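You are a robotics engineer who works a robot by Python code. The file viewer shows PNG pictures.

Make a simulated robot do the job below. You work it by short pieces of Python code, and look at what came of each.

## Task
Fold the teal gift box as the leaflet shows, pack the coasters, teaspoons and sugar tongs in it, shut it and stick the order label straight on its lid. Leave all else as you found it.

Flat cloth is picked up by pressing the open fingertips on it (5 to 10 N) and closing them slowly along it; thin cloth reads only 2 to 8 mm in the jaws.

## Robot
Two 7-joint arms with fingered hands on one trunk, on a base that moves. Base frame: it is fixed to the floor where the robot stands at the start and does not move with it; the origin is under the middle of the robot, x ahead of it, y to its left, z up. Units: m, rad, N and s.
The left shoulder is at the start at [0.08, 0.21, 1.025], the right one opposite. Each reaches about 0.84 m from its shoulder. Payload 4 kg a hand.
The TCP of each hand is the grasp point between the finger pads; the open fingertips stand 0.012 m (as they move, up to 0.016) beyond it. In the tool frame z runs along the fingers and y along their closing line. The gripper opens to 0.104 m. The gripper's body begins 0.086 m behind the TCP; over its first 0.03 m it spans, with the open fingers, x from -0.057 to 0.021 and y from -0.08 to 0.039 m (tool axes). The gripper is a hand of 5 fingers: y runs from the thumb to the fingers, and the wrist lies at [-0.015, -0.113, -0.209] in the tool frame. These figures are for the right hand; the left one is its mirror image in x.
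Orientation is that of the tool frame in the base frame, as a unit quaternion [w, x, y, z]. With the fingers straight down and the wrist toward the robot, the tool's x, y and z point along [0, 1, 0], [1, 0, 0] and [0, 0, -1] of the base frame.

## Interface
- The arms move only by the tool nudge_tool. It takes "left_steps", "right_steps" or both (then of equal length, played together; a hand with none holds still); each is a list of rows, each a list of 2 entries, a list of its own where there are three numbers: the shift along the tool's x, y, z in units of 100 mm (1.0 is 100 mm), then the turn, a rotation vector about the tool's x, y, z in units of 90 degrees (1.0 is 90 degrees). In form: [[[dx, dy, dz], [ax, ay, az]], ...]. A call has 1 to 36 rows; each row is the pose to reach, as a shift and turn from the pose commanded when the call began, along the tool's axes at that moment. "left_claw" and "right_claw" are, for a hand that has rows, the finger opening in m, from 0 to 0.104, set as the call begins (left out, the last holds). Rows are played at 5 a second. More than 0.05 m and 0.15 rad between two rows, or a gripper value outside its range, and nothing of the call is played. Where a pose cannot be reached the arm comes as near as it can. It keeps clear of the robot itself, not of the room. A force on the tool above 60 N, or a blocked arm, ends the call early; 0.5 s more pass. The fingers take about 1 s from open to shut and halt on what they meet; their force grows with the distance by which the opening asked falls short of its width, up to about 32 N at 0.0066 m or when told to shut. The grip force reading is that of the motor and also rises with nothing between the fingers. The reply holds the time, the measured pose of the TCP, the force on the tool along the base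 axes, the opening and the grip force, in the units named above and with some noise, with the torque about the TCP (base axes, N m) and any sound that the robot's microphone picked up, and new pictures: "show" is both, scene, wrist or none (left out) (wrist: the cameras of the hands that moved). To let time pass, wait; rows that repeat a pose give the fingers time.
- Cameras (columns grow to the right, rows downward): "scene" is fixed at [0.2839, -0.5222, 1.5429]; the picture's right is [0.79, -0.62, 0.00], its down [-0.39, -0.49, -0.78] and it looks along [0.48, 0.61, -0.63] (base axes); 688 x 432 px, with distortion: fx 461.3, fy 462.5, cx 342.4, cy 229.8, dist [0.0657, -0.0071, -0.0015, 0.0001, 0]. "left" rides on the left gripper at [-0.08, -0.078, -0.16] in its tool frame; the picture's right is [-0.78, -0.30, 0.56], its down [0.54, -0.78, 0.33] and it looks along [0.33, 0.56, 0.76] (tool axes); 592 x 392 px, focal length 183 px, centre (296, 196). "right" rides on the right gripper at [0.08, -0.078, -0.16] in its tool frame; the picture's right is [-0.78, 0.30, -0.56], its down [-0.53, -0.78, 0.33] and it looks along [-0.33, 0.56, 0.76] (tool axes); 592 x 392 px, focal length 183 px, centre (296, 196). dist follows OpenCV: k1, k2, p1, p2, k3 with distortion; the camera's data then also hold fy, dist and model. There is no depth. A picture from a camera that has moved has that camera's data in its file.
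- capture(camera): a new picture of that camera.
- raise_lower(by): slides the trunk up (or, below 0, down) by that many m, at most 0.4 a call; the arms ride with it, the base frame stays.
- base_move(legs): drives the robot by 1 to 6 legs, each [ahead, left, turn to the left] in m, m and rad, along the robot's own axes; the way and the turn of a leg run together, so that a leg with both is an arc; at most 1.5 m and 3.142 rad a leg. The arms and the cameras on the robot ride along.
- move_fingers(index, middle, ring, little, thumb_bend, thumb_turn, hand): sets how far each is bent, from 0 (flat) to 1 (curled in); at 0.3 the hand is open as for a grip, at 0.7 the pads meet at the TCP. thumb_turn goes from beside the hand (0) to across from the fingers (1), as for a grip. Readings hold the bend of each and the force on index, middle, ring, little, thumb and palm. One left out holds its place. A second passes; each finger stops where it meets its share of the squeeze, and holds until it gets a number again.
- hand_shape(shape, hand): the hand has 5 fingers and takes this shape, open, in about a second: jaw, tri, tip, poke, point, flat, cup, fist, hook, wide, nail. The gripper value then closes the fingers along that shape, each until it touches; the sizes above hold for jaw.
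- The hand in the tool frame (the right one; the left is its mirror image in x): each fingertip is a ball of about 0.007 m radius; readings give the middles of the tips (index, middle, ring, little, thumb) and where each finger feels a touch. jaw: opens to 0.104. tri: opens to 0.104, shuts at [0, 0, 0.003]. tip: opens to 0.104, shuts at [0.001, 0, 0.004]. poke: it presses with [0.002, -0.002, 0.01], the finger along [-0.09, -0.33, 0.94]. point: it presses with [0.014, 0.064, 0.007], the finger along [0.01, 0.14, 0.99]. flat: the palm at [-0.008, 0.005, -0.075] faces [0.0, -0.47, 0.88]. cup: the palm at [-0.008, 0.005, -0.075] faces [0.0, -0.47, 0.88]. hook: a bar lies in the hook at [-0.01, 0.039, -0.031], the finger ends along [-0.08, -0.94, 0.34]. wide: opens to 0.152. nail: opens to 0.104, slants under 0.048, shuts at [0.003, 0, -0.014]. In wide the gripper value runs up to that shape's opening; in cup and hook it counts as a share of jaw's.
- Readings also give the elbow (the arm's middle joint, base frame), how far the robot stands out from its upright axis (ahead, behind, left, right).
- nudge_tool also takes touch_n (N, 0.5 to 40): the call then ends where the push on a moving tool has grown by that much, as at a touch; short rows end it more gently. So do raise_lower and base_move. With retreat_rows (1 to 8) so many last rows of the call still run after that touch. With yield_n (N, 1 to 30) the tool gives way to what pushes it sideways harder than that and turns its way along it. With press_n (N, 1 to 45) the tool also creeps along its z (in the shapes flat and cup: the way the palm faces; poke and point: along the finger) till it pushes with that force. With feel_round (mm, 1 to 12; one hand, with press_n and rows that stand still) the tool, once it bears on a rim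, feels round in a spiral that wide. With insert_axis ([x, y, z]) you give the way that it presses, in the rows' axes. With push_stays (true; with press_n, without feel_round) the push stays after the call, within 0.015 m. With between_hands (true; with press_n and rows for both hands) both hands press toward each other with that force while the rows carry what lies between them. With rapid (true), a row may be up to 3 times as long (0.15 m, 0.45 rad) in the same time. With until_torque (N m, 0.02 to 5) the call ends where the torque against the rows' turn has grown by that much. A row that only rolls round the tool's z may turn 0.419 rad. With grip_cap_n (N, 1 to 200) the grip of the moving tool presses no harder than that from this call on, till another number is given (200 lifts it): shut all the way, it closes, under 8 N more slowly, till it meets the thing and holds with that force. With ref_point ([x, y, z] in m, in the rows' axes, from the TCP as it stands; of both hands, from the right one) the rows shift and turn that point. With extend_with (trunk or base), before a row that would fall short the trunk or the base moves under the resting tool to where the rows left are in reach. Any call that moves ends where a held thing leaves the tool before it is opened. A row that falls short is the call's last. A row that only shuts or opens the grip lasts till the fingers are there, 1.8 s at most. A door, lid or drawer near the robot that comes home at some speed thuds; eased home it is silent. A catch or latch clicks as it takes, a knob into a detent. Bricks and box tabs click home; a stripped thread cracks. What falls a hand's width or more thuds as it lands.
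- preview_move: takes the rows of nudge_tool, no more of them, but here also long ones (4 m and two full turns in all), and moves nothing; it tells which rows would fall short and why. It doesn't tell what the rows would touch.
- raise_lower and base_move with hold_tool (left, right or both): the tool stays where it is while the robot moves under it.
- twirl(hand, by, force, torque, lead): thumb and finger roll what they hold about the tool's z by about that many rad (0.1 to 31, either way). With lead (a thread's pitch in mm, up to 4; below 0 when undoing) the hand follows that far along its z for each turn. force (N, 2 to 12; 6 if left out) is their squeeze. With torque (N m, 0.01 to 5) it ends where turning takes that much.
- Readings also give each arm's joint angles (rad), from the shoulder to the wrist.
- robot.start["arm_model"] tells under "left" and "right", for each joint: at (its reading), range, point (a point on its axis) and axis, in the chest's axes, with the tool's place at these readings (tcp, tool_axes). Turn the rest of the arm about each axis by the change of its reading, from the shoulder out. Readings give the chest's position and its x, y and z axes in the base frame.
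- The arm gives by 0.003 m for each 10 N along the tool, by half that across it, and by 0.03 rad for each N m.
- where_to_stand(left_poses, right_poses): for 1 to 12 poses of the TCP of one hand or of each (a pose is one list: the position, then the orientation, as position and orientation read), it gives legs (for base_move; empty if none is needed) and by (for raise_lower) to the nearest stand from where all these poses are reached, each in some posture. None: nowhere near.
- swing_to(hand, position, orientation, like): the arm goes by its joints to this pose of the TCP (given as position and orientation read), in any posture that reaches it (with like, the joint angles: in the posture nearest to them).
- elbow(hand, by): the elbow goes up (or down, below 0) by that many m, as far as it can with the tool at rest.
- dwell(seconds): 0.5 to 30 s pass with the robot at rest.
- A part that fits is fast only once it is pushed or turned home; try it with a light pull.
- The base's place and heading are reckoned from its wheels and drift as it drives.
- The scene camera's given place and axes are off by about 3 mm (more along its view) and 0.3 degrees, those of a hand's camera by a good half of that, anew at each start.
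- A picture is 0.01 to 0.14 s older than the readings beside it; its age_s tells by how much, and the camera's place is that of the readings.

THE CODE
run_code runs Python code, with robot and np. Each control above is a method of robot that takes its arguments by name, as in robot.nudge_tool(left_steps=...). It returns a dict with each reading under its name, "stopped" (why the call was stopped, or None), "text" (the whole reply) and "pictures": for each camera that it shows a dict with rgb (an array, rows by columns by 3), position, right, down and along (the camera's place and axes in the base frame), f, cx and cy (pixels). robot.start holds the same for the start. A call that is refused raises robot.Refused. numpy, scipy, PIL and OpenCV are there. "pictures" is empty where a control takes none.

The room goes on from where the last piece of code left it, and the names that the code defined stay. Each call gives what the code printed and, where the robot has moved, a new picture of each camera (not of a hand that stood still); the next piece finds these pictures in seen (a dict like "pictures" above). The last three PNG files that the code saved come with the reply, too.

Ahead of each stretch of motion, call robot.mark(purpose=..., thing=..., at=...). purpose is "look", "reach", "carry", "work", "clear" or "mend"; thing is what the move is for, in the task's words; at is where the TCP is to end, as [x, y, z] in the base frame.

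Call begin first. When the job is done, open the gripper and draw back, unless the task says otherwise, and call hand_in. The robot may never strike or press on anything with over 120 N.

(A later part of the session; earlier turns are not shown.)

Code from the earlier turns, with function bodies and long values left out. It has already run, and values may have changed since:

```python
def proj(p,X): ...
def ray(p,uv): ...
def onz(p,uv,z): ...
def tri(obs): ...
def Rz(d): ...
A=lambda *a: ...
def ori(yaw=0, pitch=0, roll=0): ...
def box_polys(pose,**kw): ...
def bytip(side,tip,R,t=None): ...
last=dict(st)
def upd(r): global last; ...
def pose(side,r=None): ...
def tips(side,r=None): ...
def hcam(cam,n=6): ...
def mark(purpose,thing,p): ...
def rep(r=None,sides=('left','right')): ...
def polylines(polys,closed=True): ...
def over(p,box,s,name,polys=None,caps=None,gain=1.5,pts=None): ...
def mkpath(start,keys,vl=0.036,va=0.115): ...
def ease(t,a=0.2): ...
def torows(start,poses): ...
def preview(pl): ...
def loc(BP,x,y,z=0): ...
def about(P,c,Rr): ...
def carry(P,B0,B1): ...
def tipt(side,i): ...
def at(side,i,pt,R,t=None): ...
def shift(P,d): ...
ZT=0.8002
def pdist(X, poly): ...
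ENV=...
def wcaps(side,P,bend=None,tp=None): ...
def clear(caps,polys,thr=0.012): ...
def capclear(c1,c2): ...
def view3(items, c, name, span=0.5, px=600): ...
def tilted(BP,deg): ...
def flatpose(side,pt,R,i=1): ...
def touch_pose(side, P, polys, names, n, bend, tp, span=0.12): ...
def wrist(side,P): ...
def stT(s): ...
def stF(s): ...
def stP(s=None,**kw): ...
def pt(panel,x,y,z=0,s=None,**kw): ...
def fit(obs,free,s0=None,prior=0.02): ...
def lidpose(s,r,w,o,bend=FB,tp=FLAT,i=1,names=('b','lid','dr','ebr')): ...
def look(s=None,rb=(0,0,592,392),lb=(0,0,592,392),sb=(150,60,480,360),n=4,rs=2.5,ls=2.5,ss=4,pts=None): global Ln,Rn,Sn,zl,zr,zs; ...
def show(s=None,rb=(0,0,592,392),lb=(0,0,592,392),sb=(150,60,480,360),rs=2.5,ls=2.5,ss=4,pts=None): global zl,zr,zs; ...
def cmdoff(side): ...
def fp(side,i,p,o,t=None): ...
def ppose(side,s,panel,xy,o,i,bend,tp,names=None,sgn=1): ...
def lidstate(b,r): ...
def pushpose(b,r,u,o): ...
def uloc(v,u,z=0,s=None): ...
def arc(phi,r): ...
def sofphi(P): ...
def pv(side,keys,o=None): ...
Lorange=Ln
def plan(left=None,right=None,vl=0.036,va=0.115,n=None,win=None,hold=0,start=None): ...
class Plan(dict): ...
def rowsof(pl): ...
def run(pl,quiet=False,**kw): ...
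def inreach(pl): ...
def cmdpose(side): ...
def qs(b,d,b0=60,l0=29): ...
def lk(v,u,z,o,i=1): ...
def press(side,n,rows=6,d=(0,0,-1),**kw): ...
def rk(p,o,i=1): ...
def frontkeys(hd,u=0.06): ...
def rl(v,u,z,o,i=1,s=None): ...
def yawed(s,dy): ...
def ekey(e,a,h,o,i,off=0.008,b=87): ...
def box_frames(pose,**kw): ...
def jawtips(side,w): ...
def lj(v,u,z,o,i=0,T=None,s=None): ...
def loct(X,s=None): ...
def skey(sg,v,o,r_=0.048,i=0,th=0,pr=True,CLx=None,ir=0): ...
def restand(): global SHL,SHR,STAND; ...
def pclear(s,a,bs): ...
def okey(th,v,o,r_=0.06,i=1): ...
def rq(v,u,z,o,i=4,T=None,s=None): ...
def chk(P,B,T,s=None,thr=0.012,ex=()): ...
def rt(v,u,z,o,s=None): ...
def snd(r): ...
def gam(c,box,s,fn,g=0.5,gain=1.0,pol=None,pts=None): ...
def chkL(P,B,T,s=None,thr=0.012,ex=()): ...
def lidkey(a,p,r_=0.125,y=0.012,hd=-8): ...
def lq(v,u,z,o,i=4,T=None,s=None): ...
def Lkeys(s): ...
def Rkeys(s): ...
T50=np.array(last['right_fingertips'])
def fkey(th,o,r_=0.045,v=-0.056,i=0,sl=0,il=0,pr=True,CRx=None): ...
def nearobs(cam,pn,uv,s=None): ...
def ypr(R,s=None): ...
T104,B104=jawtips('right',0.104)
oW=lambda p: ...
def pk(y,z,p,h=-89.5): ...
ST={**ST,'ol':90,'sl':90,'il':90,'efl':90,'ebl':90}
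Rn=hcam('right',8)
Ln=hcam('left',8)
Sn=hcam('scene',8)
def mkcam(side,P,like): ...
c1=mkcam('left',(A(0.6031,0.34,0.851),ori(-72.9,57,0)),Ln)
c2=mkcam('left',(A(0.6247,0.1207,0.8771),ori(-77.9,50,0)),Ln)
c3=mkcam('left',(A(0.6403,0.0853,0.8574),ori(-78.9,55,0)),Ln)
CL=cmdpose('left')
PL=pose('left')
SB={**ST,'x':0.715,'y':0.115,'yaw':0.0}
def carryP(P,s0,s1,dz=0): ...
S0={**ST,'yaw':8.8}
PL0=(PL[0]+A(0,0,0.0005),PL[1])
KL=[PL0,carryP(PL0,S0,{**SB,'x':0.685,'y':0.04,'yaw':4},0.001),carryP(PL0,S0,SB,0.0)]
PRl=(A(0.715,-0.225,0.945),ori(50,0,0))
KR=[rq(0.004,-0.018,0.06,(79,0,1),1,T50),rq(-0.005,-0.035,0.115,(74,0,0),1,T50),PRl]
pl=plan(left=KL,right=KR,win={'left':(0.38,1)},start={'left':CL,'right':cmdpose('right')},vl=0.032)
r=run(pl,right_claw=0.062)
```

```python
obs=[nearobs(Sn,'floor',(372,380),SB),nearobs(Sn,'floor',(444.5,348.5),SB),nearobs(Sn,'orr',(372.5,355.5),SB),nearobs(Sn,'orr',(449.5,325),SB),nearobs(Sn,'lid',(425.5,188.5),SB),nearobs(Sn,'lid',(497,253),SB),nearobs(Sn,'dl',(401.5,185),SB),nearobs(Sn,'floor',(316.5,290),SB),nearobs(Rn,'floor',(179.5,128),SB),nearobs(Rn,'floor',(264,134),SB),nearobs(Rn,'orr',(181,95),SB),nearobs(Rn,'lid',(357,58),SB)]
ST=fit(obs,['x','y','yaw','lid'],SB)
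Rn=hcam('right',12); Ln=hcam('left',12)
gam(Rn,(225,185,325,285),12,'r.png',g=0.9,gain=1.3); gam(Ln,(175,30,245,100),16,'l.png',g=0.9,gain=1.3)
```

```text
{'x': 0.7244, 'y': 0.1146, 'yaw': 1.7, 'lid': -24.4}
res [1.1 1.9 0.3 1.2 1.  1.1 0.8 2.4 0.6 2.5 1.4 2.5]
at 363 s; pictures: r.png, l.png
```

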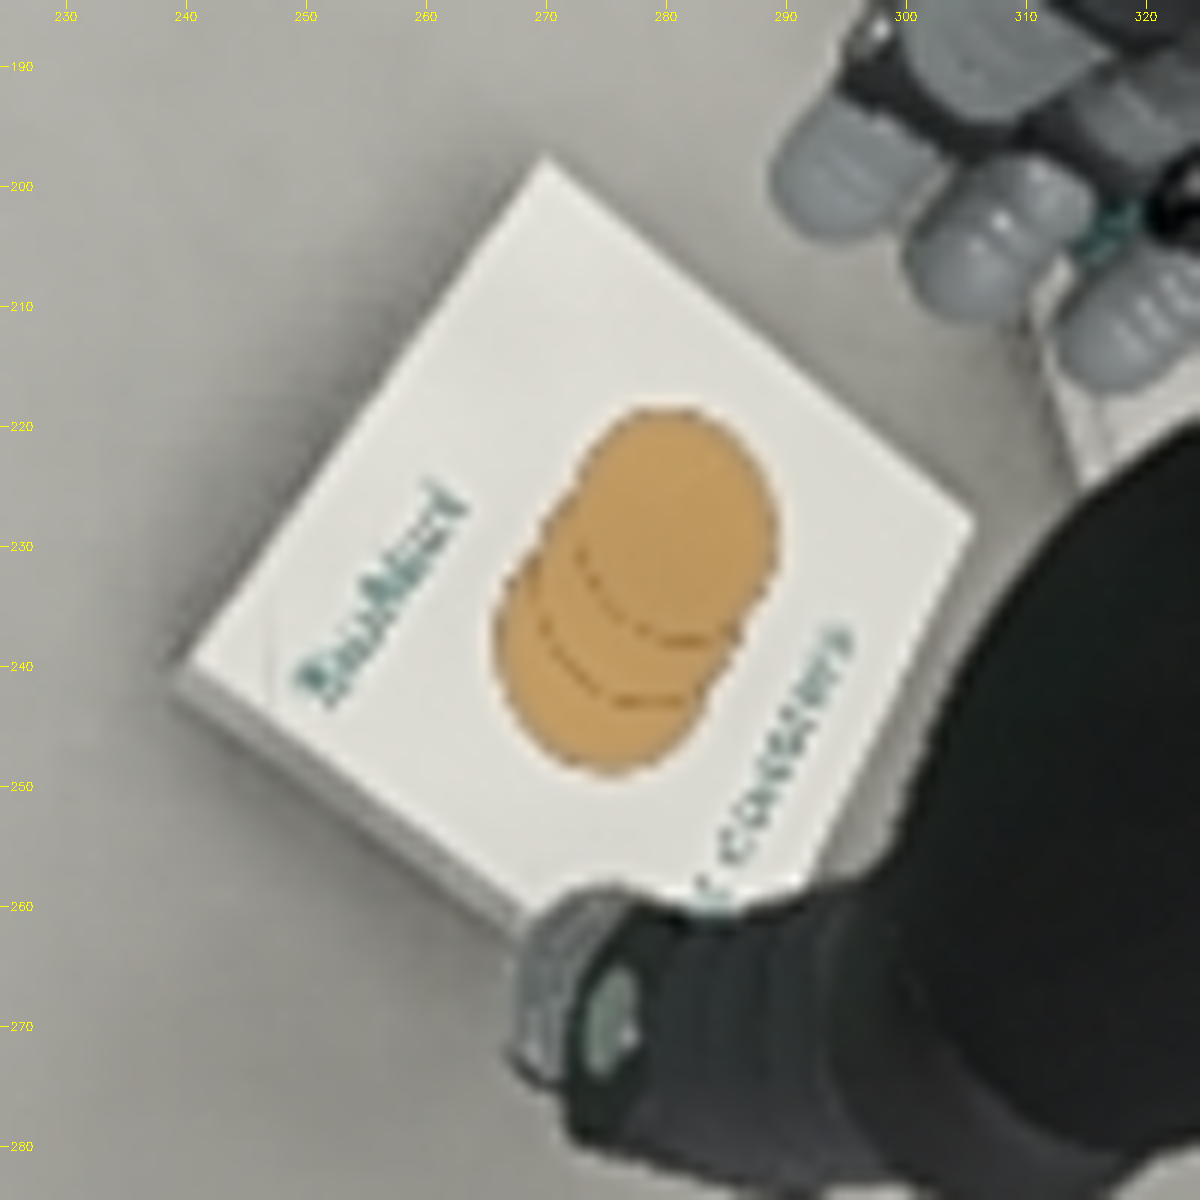

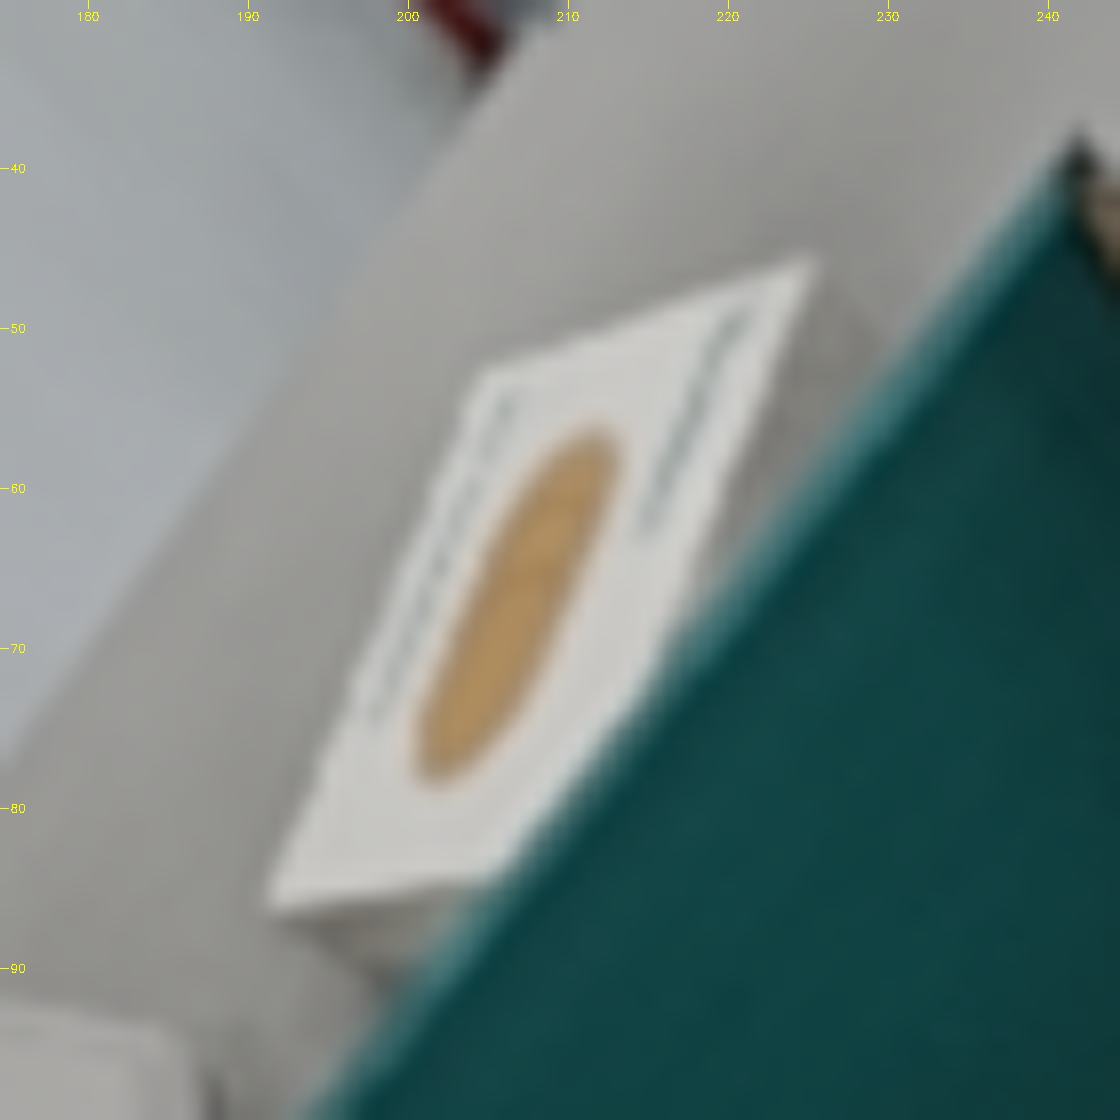

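```python
print(tri([(Rn,A(240.3,239.7)),(Ln,A(225.7,45.3))]));print(tri([(Rn,A(305.8,228)),(Ln,A(191,86.3))]));print(tri([(Rn,A(270,197.3)),(Sn,A(477.5,421))]))
for z in (0.82,0.825,0.83,0.835):
    Q=onz(Rn,[(240.3,239.7),(270,197.3),(305.8,228)],z); a=Q[0]-Q[1]; b=Q[2]-Q[1]
    print(z,np.round(Q,3).tolist(),np.round([np.linalg.norm(a),np.linalg.norm(b)],4),np.round(np.degrees([np.arctan2(a[1],a[0]),np.arctan2(b[1],b[0])]),1),np.round((Q[0]+Q[2])/2,4),'foot px',np.round(proj(Rn,A(Q[0][0],Q[0][1],ZT)),1))
Sn=hcam('scene',16); gam(Sn,(335,115,435,175),13,'s.png',g=0.8,gain=1.8)
```

```text
(array([ 0.7062, -0.2134,  0.8113]), [array([ 0.8, -0.2]), array([ 0.5, -0.3])])
(array([ 0.8398, -0.2233,  0.8115]), [array([ 0.3, -0.1]), array([ 0.3, -0. ])])
(array([ 0.7738, -0.153 ,  0.8135]), [array([-0.9,  1.2]), array([ 0.3, -1.8])])
0.82 [[0.702, -0.214, 0.82], [0.772, -0.153, 0.82], [0.832, -0.224, 0.82]] [0.0935 0.0927] [-139.   -49.9] [ 0.7669 -0.2189  0.82  ] foot px [[236.3 241.7]]
0.825 [[0.7, -0.214, 0.825], [0.769, -0.154, 0.825], [0.828, -0.224, 0.825]] [0.0919 0.0911] [-139.   -49.9] [ 0.764  -0.2192  0.825 ] foot px [[235.3 242.2]]
0.83 [[0.698, -0.215, 0.83], [0.766, -0.156, 0.83], [0.824, -0.224, 0.83]] [0.0902 0.0895] [-139.   -49.9] [ 0.7611 -0.2195  0.83  ] foot px [[234.2 242.7]]
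0.835 [[0.696, -0.215, 0.835], [0.763, -0.157, 0.835], [0.82, -0.224, 0.835]] [0.0886 0.0878] [-139.   -49.9] [ 0.7582 -0.2198  0.835 ] foot px [[233.2 243.2]]
at 363 s; pictures: s.png
```

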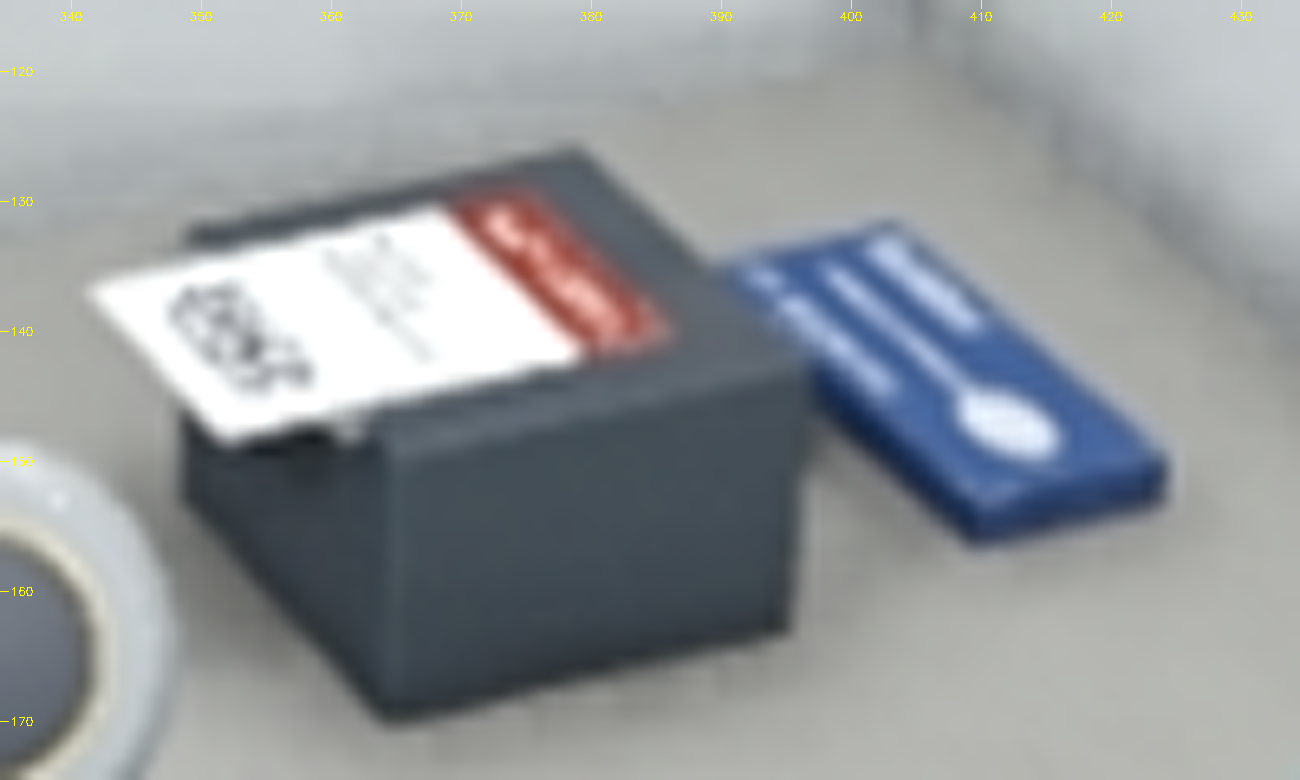

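```python
Q=onz(Rn,[(240.3,239.7),(270,197.3),(305.8,228)],0.8125); CC=(Q[0]+Q[2])/2; print(CC,np.linalg.norm(Q[0]-Q[1]))
PG=(A(CC[0],CC[1],0.8115)+Rz(41)@A(0,0.004,0),ori(41,0,0))
mark('reach','coasters',PG[0])
r=upd(robot.hand_shape(shape='wide',hand='right')); print(np.round(last['right_fingertips'],3).tolist())
PL=cmdpose('left')
KL=[shift(PL,(0,-0.003,0.02)),(PL[0]+A(-0.003,0.0,0.085),ori(-86,0,0)),(A(0.67,0.34,0.95),ori(-70,10,0))]
KR=[shift(PG,(-0.012,0,0.06)),shift(PG,(0,0,0.02)),shift(PG,(0,0,0.0))]
pl=plan(left=KL,right=KR,vl=0.028,win={'left':(0.15,1)},start={'left':PL})
assert inreach(pl)
r=run(pl,left_claw=0.05,right_claw=0.122); snd(r)
print(np.round(tips('right')-A(CC[0],CC[1],ZT),4)@Rz(41))
look(ST,rb=(180,120,420,340),rs=5,lb=(100,20,460,340),ls=3.8,sb=(250,140,600,432),ss=3.8,n=3)
```

```text
[ 0.7713 -0.2185  0.8125] 0.09601139538408375
[[0.007, 0.082, -0.015], [-0.01, 0.079, -0.012], [-0.028, 0.08, -0.014], [-0.044, 0.073, -0.032], [-0.001, -0.082, -0.014]]
t 367.3 stopped: None []
left p [0.6706 0.3383 0.9502] F [ 0.5 -0.1 -0.5] ff [0.0, 0.0, 0.1, 0.0, 0.0, 0.1] bend [0.51, 0.5, 0.51, 0.51, 0.51, 1.0] w 0.0511 q [ 0.92  1.3  -1.45  1.39  1.89 -1.08 -0.92]
right p [ 0.7684 -0.2149  0.8106] F [-0.3 -0.1  0.8] ff [0.0, 0.0, 0.1, 0.0, 0.0, 0.0] bend [0.26, 0.25, 0.24, 0.22, 0.0, 0.98] w 0.1216 q [ 0.57  1.03 -0.26  0.47  0.84 -1.27 -1.29]
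["left joints allow a turn about the tool's z of: [2.094, -3.665]", "right joints allow a turn about the tool's z of: [2.443, -0.175]"]
 err left [ 0.6 -1.7  0.2] mm [ 0.9  0.2 -0.3] rows 10
 err right [-0.3  0.6 -0.9] mm [-0.1  0.4  0.1] rows 10
sounds: []
[[ 0.0676  0.0098  0.0118]
 [ 0.0683 -0.0059  0.0112]
 [ 0.0691 -0.0222  0.0143]
 [ 0.0636 -0.0384  0.0336]
 [-0.0684  0.0054  0.0138]]
at 367 s; pictures: scene, right, left, r.png, l.png, s.png
```

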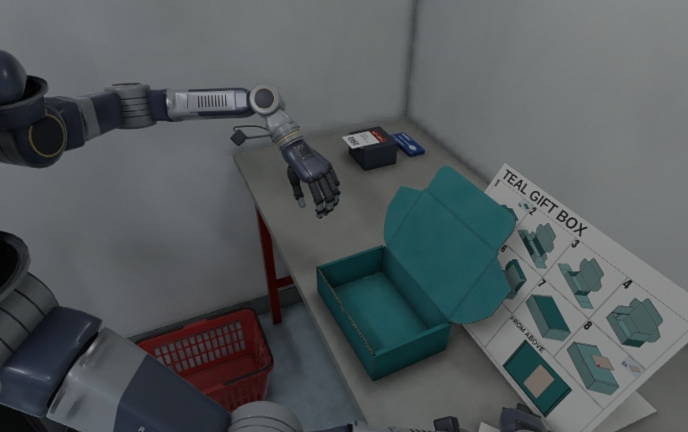

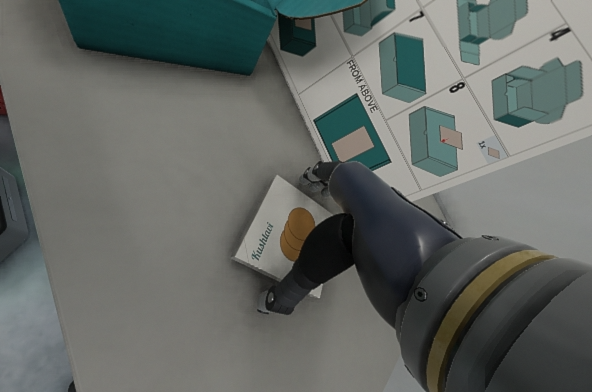

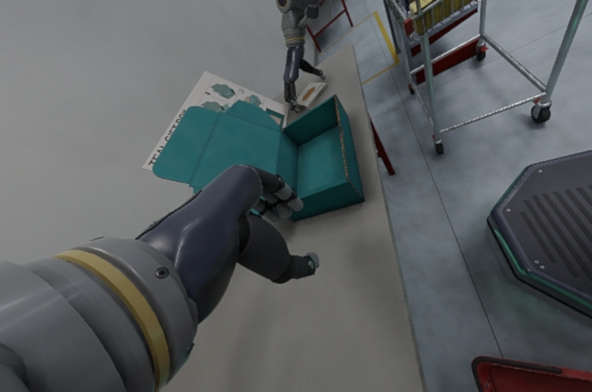

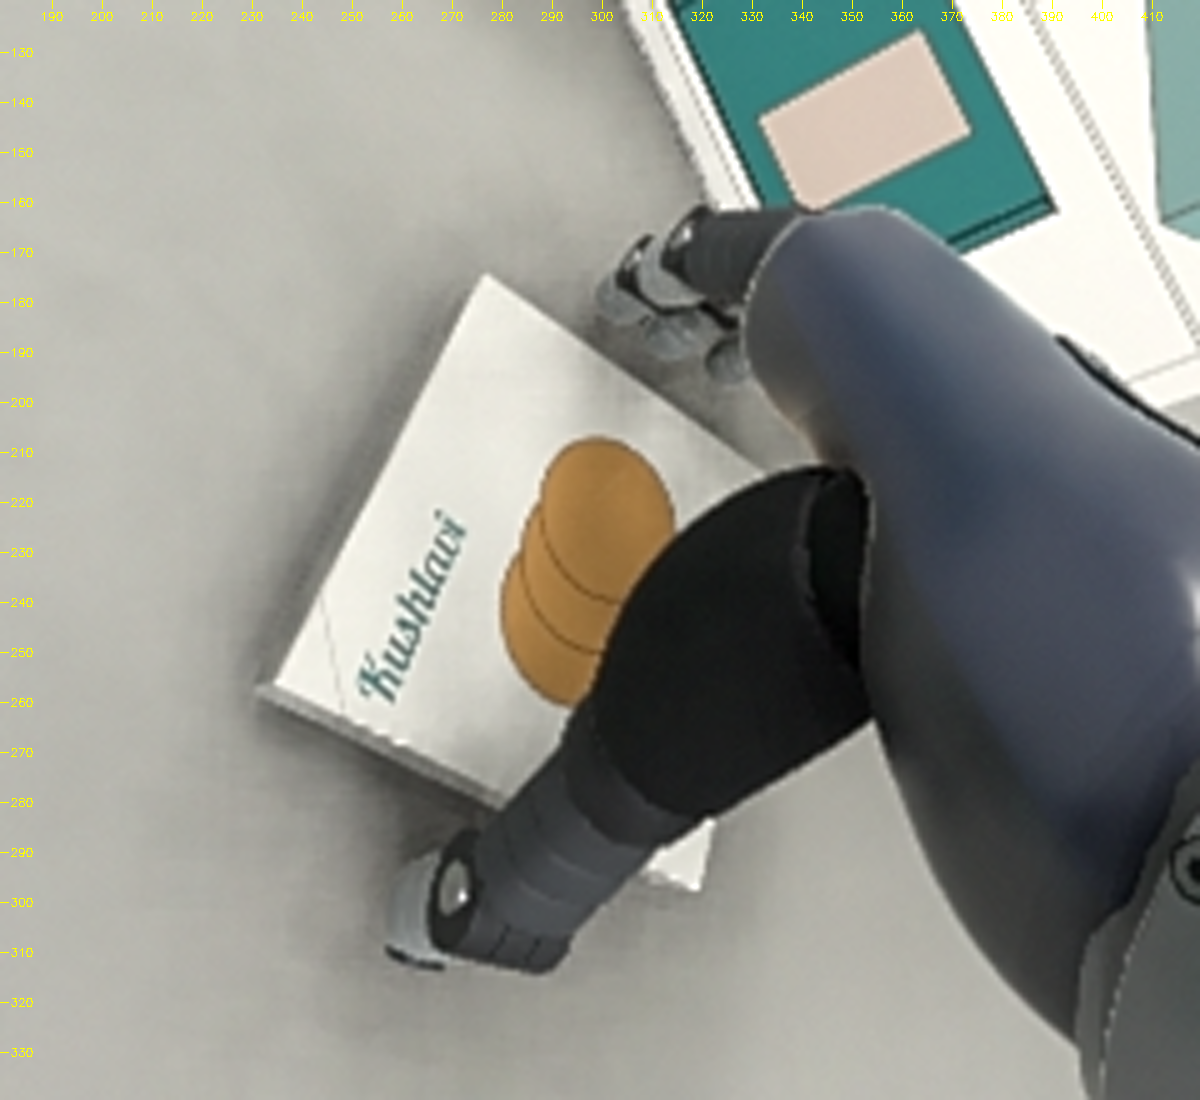

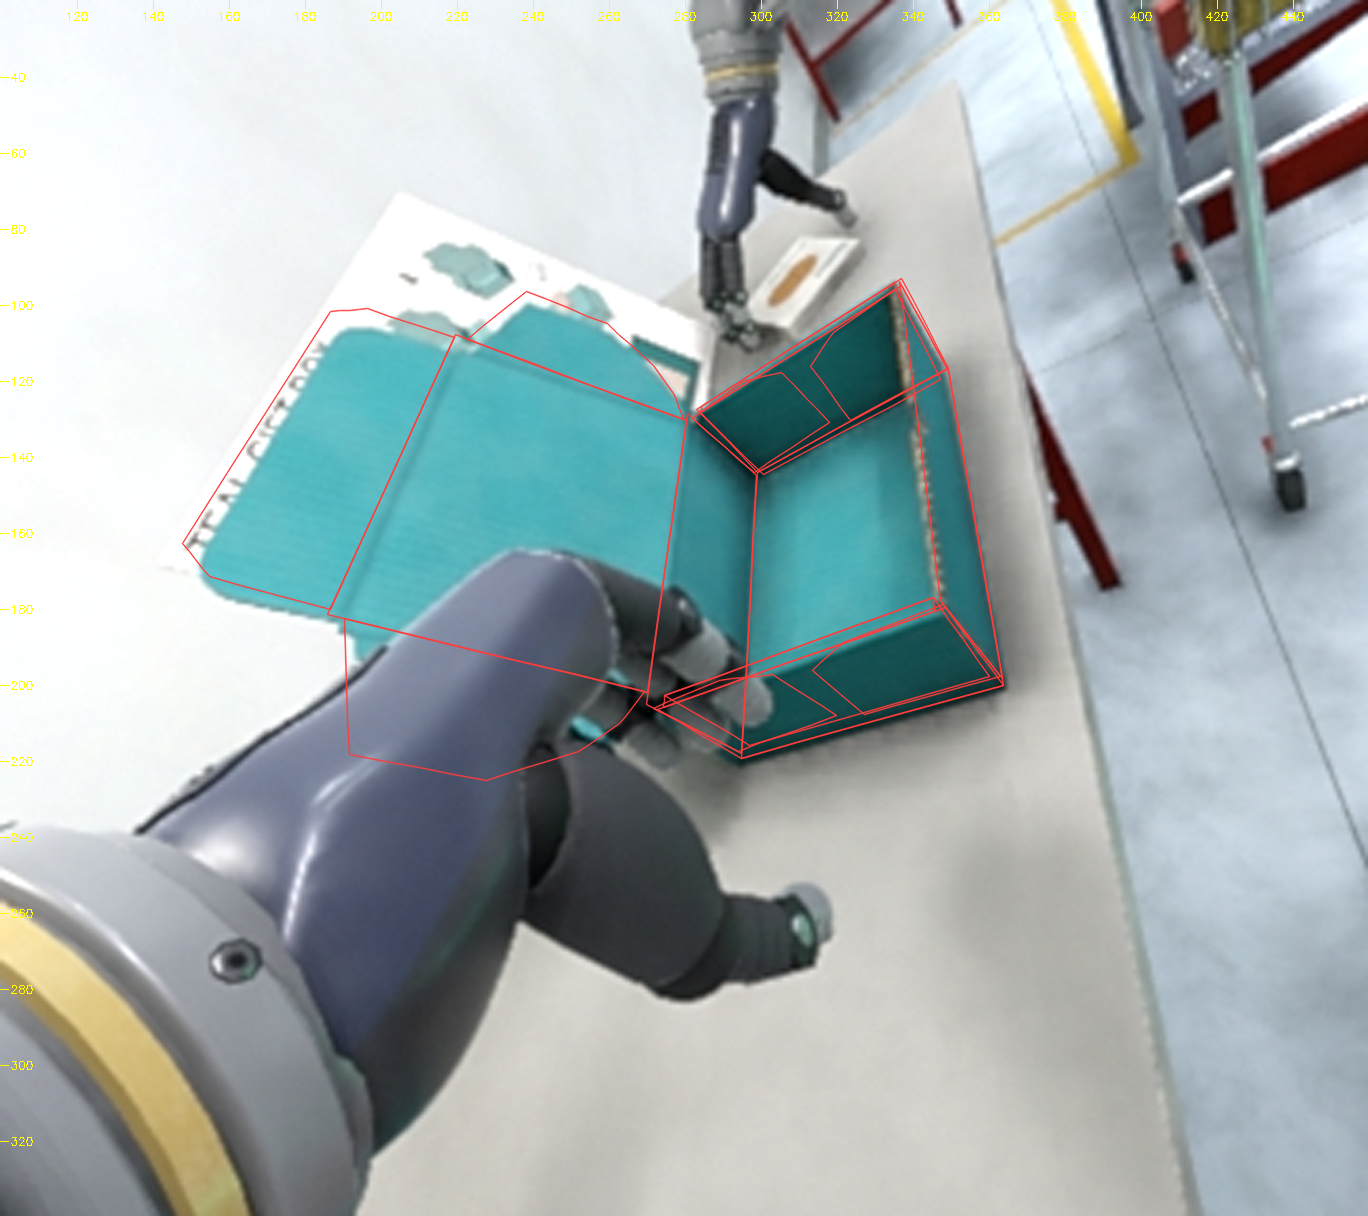

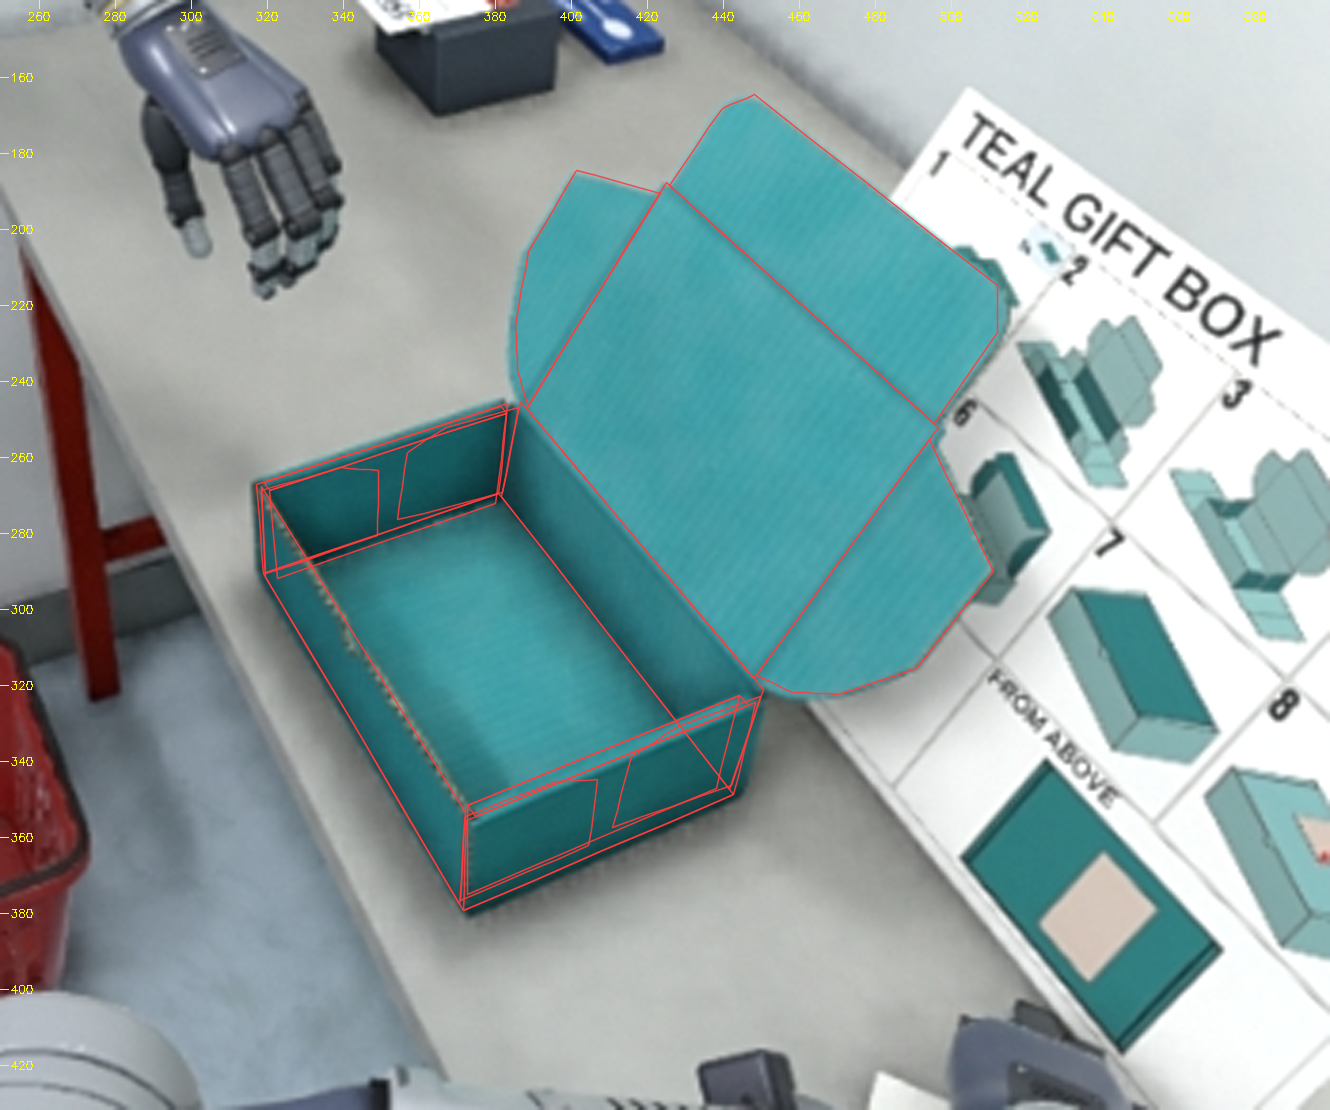

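```python
Rleaf=hcam('right',16)
C=cmdpose('right')
pl=Plan({'right':[C]*4}); pl.start={'right':C}
mark('reach','coasters',C[0])
r=run(pl,right_claw=0.085,grip_cap_n=14)
print(np.round(tips('right')-A(CC[0],CC[1],ZT),4)@Rz(41), last['right_touch'],last['right_grip_force'])
Rn=hcam('right',3); gam(Rn,(180,120,420,340),5,'r.png',g=0.8,gain=1.4)
```

```text
t 368.8 stopped: None []
right p [ 0.7691 -0.2144  0.8119] F [0.4 1.3 2.8] ff [8.3, 2.9, 1.6, 0.0, 12.3, 0.0] bend [0.34, 0.35, 0.36, 0.39, 0.32, 0.98] w 0.0946 q [ 0.56  1.04 -0.26  0.47  0.84 -1.27 -1.29]
["right joints allow a turn about the tool's z of: [2.443, -0.175]"]
 err right [0.3 1.  1.3] mm [-0.2 -0.2 -0.3] rows 4
[[ 0.0539  0.0109  0.0063]
 [ 0.0533 -0.0062  0.007 ]
 [ 0.0527 -0.0225  0.011 ]
 [ 0.051  -0.0372  0.0268]
 [-0.0534  0.0048  0.0093]] [[0.006, 0.0467, -0.003], [-0.0088, 0.0472, 0.0054], [-0.0264, 0.0464, 0.0004], None, [0.0003, -0.047, -0.002]] 14.3
at 369 s; pictures: scene, right, r.png
```

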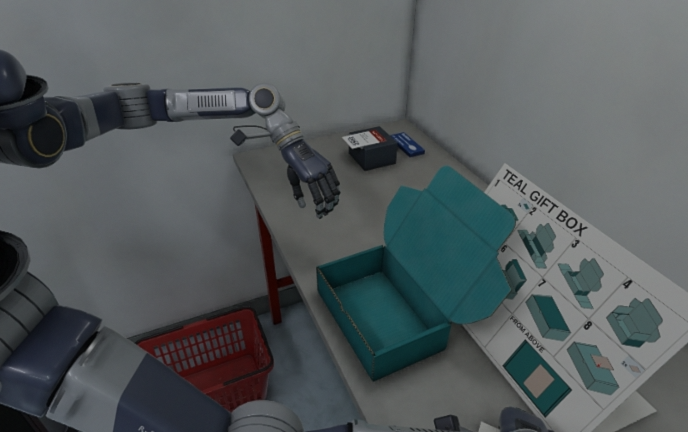

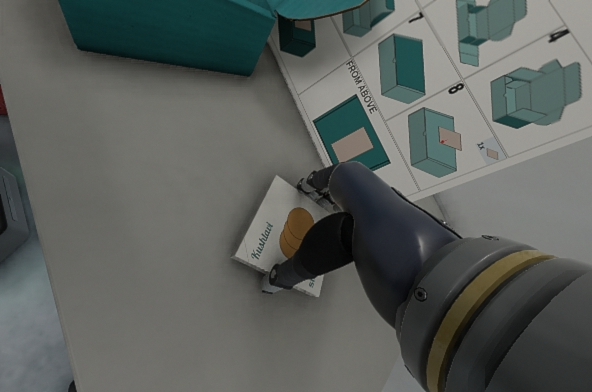

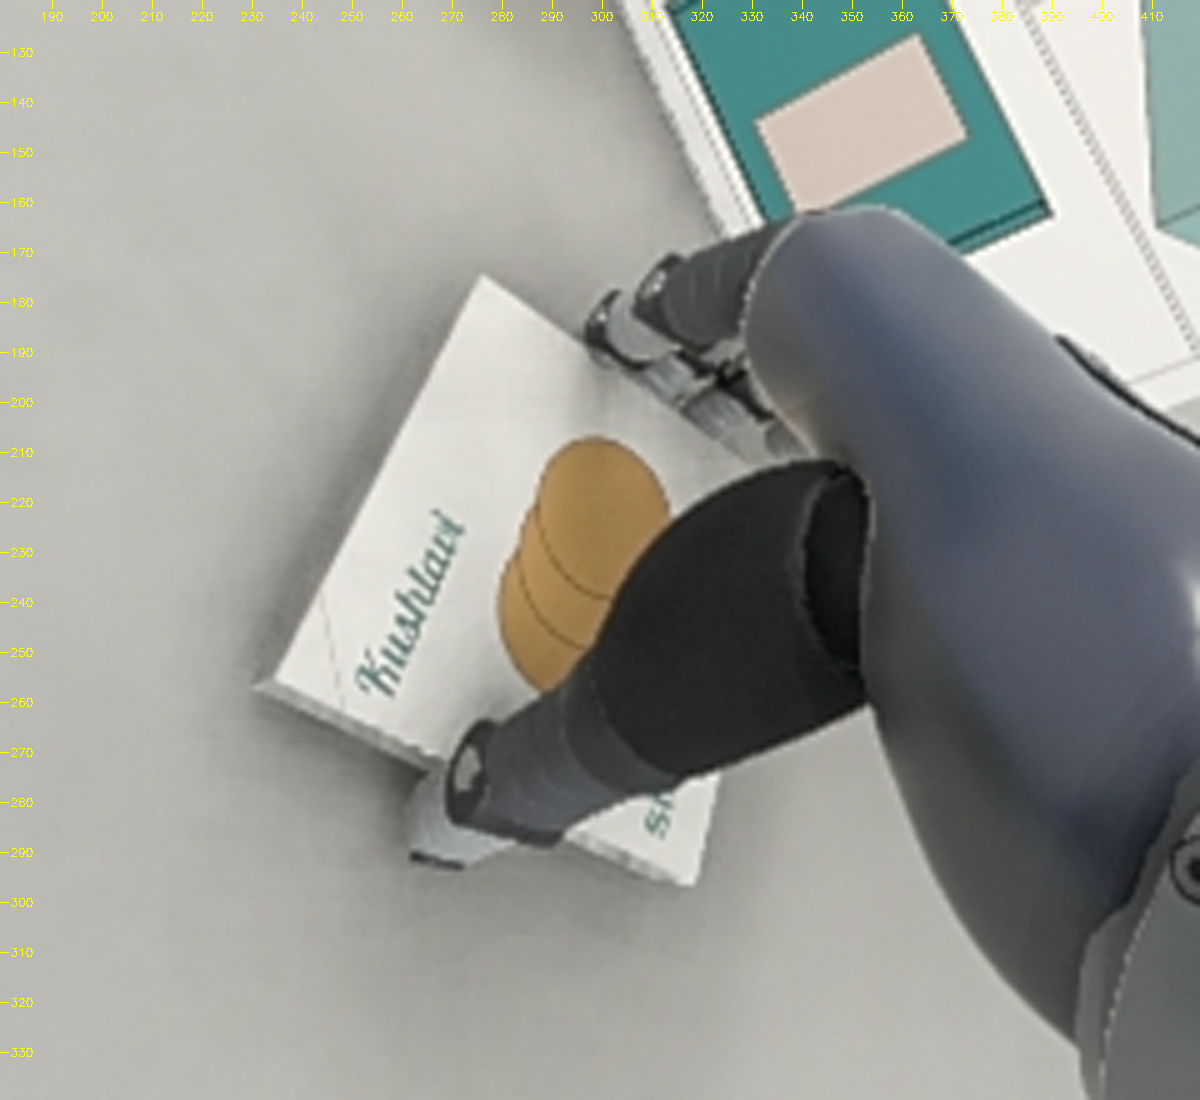

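```python
P0=pose('right')
PP=rt(-0.004,-0.034,0.0148,(90,0,0))
KR=[shift(P0,(-0.002,0,0.025)),(A(0.745,-0.185,0.90),ori(52,0,0)),(A(0.722,-0.08,0.925),ori(74,0,0)),(PP[0]+A(0,-0.03,0.102),ori(89,0,0)),shift(PP,(0,0,0.075)),shift(PP,(0,0,0.02)),PP]
pl=plan(right=KR,vl=0.028,start={'right':cmdpose('right')})
Tn=np.array(last['right_fingertips']); Bn=last['right_bend']
for P in pl['right']:
    cs=[('pk',P[0]+P[1]@A(a,b,0.006),P[0]+P[1]@A(c,d,0.006),0.007) for a,b,c,d in ((-0.052,-0.048,0.044,-0.048),(-0.052,0.048,0.044,0.048),(-0.052,-0.048,-0.052,0.048),(0.044,-0.048,0.044,0.048))]
    print(np.round(P[0],3),clear(cs+wcaps('right',P,Bn,Tn),{k:v for k,v in {**stP(ST),**ENV}.items() if k not in('floor','table')},0.02))
assert inreach(pl)
mark('carry','coasters',PP[0])
r=run(pl); snd(r); print([loct(t) for t in tips('right')])
look(ST,rb=(150,60,480,392),rs=4,lb=(220,60,400,240),ls=7,sb=(290,220,480,400),ss=6.5,n=3)
```

```text
[ 0.769 -0.215  0.814] {}
[ 0.768 -0.214  0.824] {}
[ 0.767 -0.214  0.84 ] {}
[ 0.761 -0.209  0.862] {}
[ 0.751 -0.196  0.888] {}
[ 0.743 -0.181  0.902] {}
[ 0.736 -0.16   0.912] {}
[ 0.729 -0.132  0.919] {}
[ 0.724 -0.103  0.924] {}
[ 0.722 -0.075  0.925] {}
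[ 0.722 -0.048  0.925] {}
[ 0.722 -0.019  0.924] {}
[0.721 0.009 0.922] {}
[0.721 0.035 0.919] {}
[0.721 0.059 0.914] {}
[0.721 0.08  0.893] {}
[0.721 0.08  0.868] {'th/ir': 19, 'th/sr': 20}
[0.721 0.08  0.844] {'th/ir': 19}
[0.721 0.08  0.828] {'th/ir': 19}
[0.721 0.08  0.818] {'th/ir': 19}
[0.721 0.08  0.815] {'th/ir': 19}
t 373.3 stopped: None []
right p [0.7208 0.0812 0.8156] F [-0.5  0.3  5.1] ff [7.2, 4.3, 2.1, 0.0, 12.7, 0.0] bend [0.35, 0.35, 0.36, 0.39, 0.33, 0.98] w 0.0932 q [ 0.14  0.93 -0.41  0.7   0.96 -1.52 -1.49]
["right joints allow a turn about the tool's z of: [3.316, -0.349]"]
 err right [-0.5  0.7  0.6] mm [-0.4 -0.4 -0.1] rows 21
sounds: []
[array([-0.011,  0.019,  0.01 ]), array([0.007, 0.018, 0.011]), array([0.024, 0.018, 0.014]), array([0.037, 0.017, 0.031]), array([-0.005, -0.088,  0.013])]
at 373 s; pictures: scene, right, r.png, l.png, s.png
```

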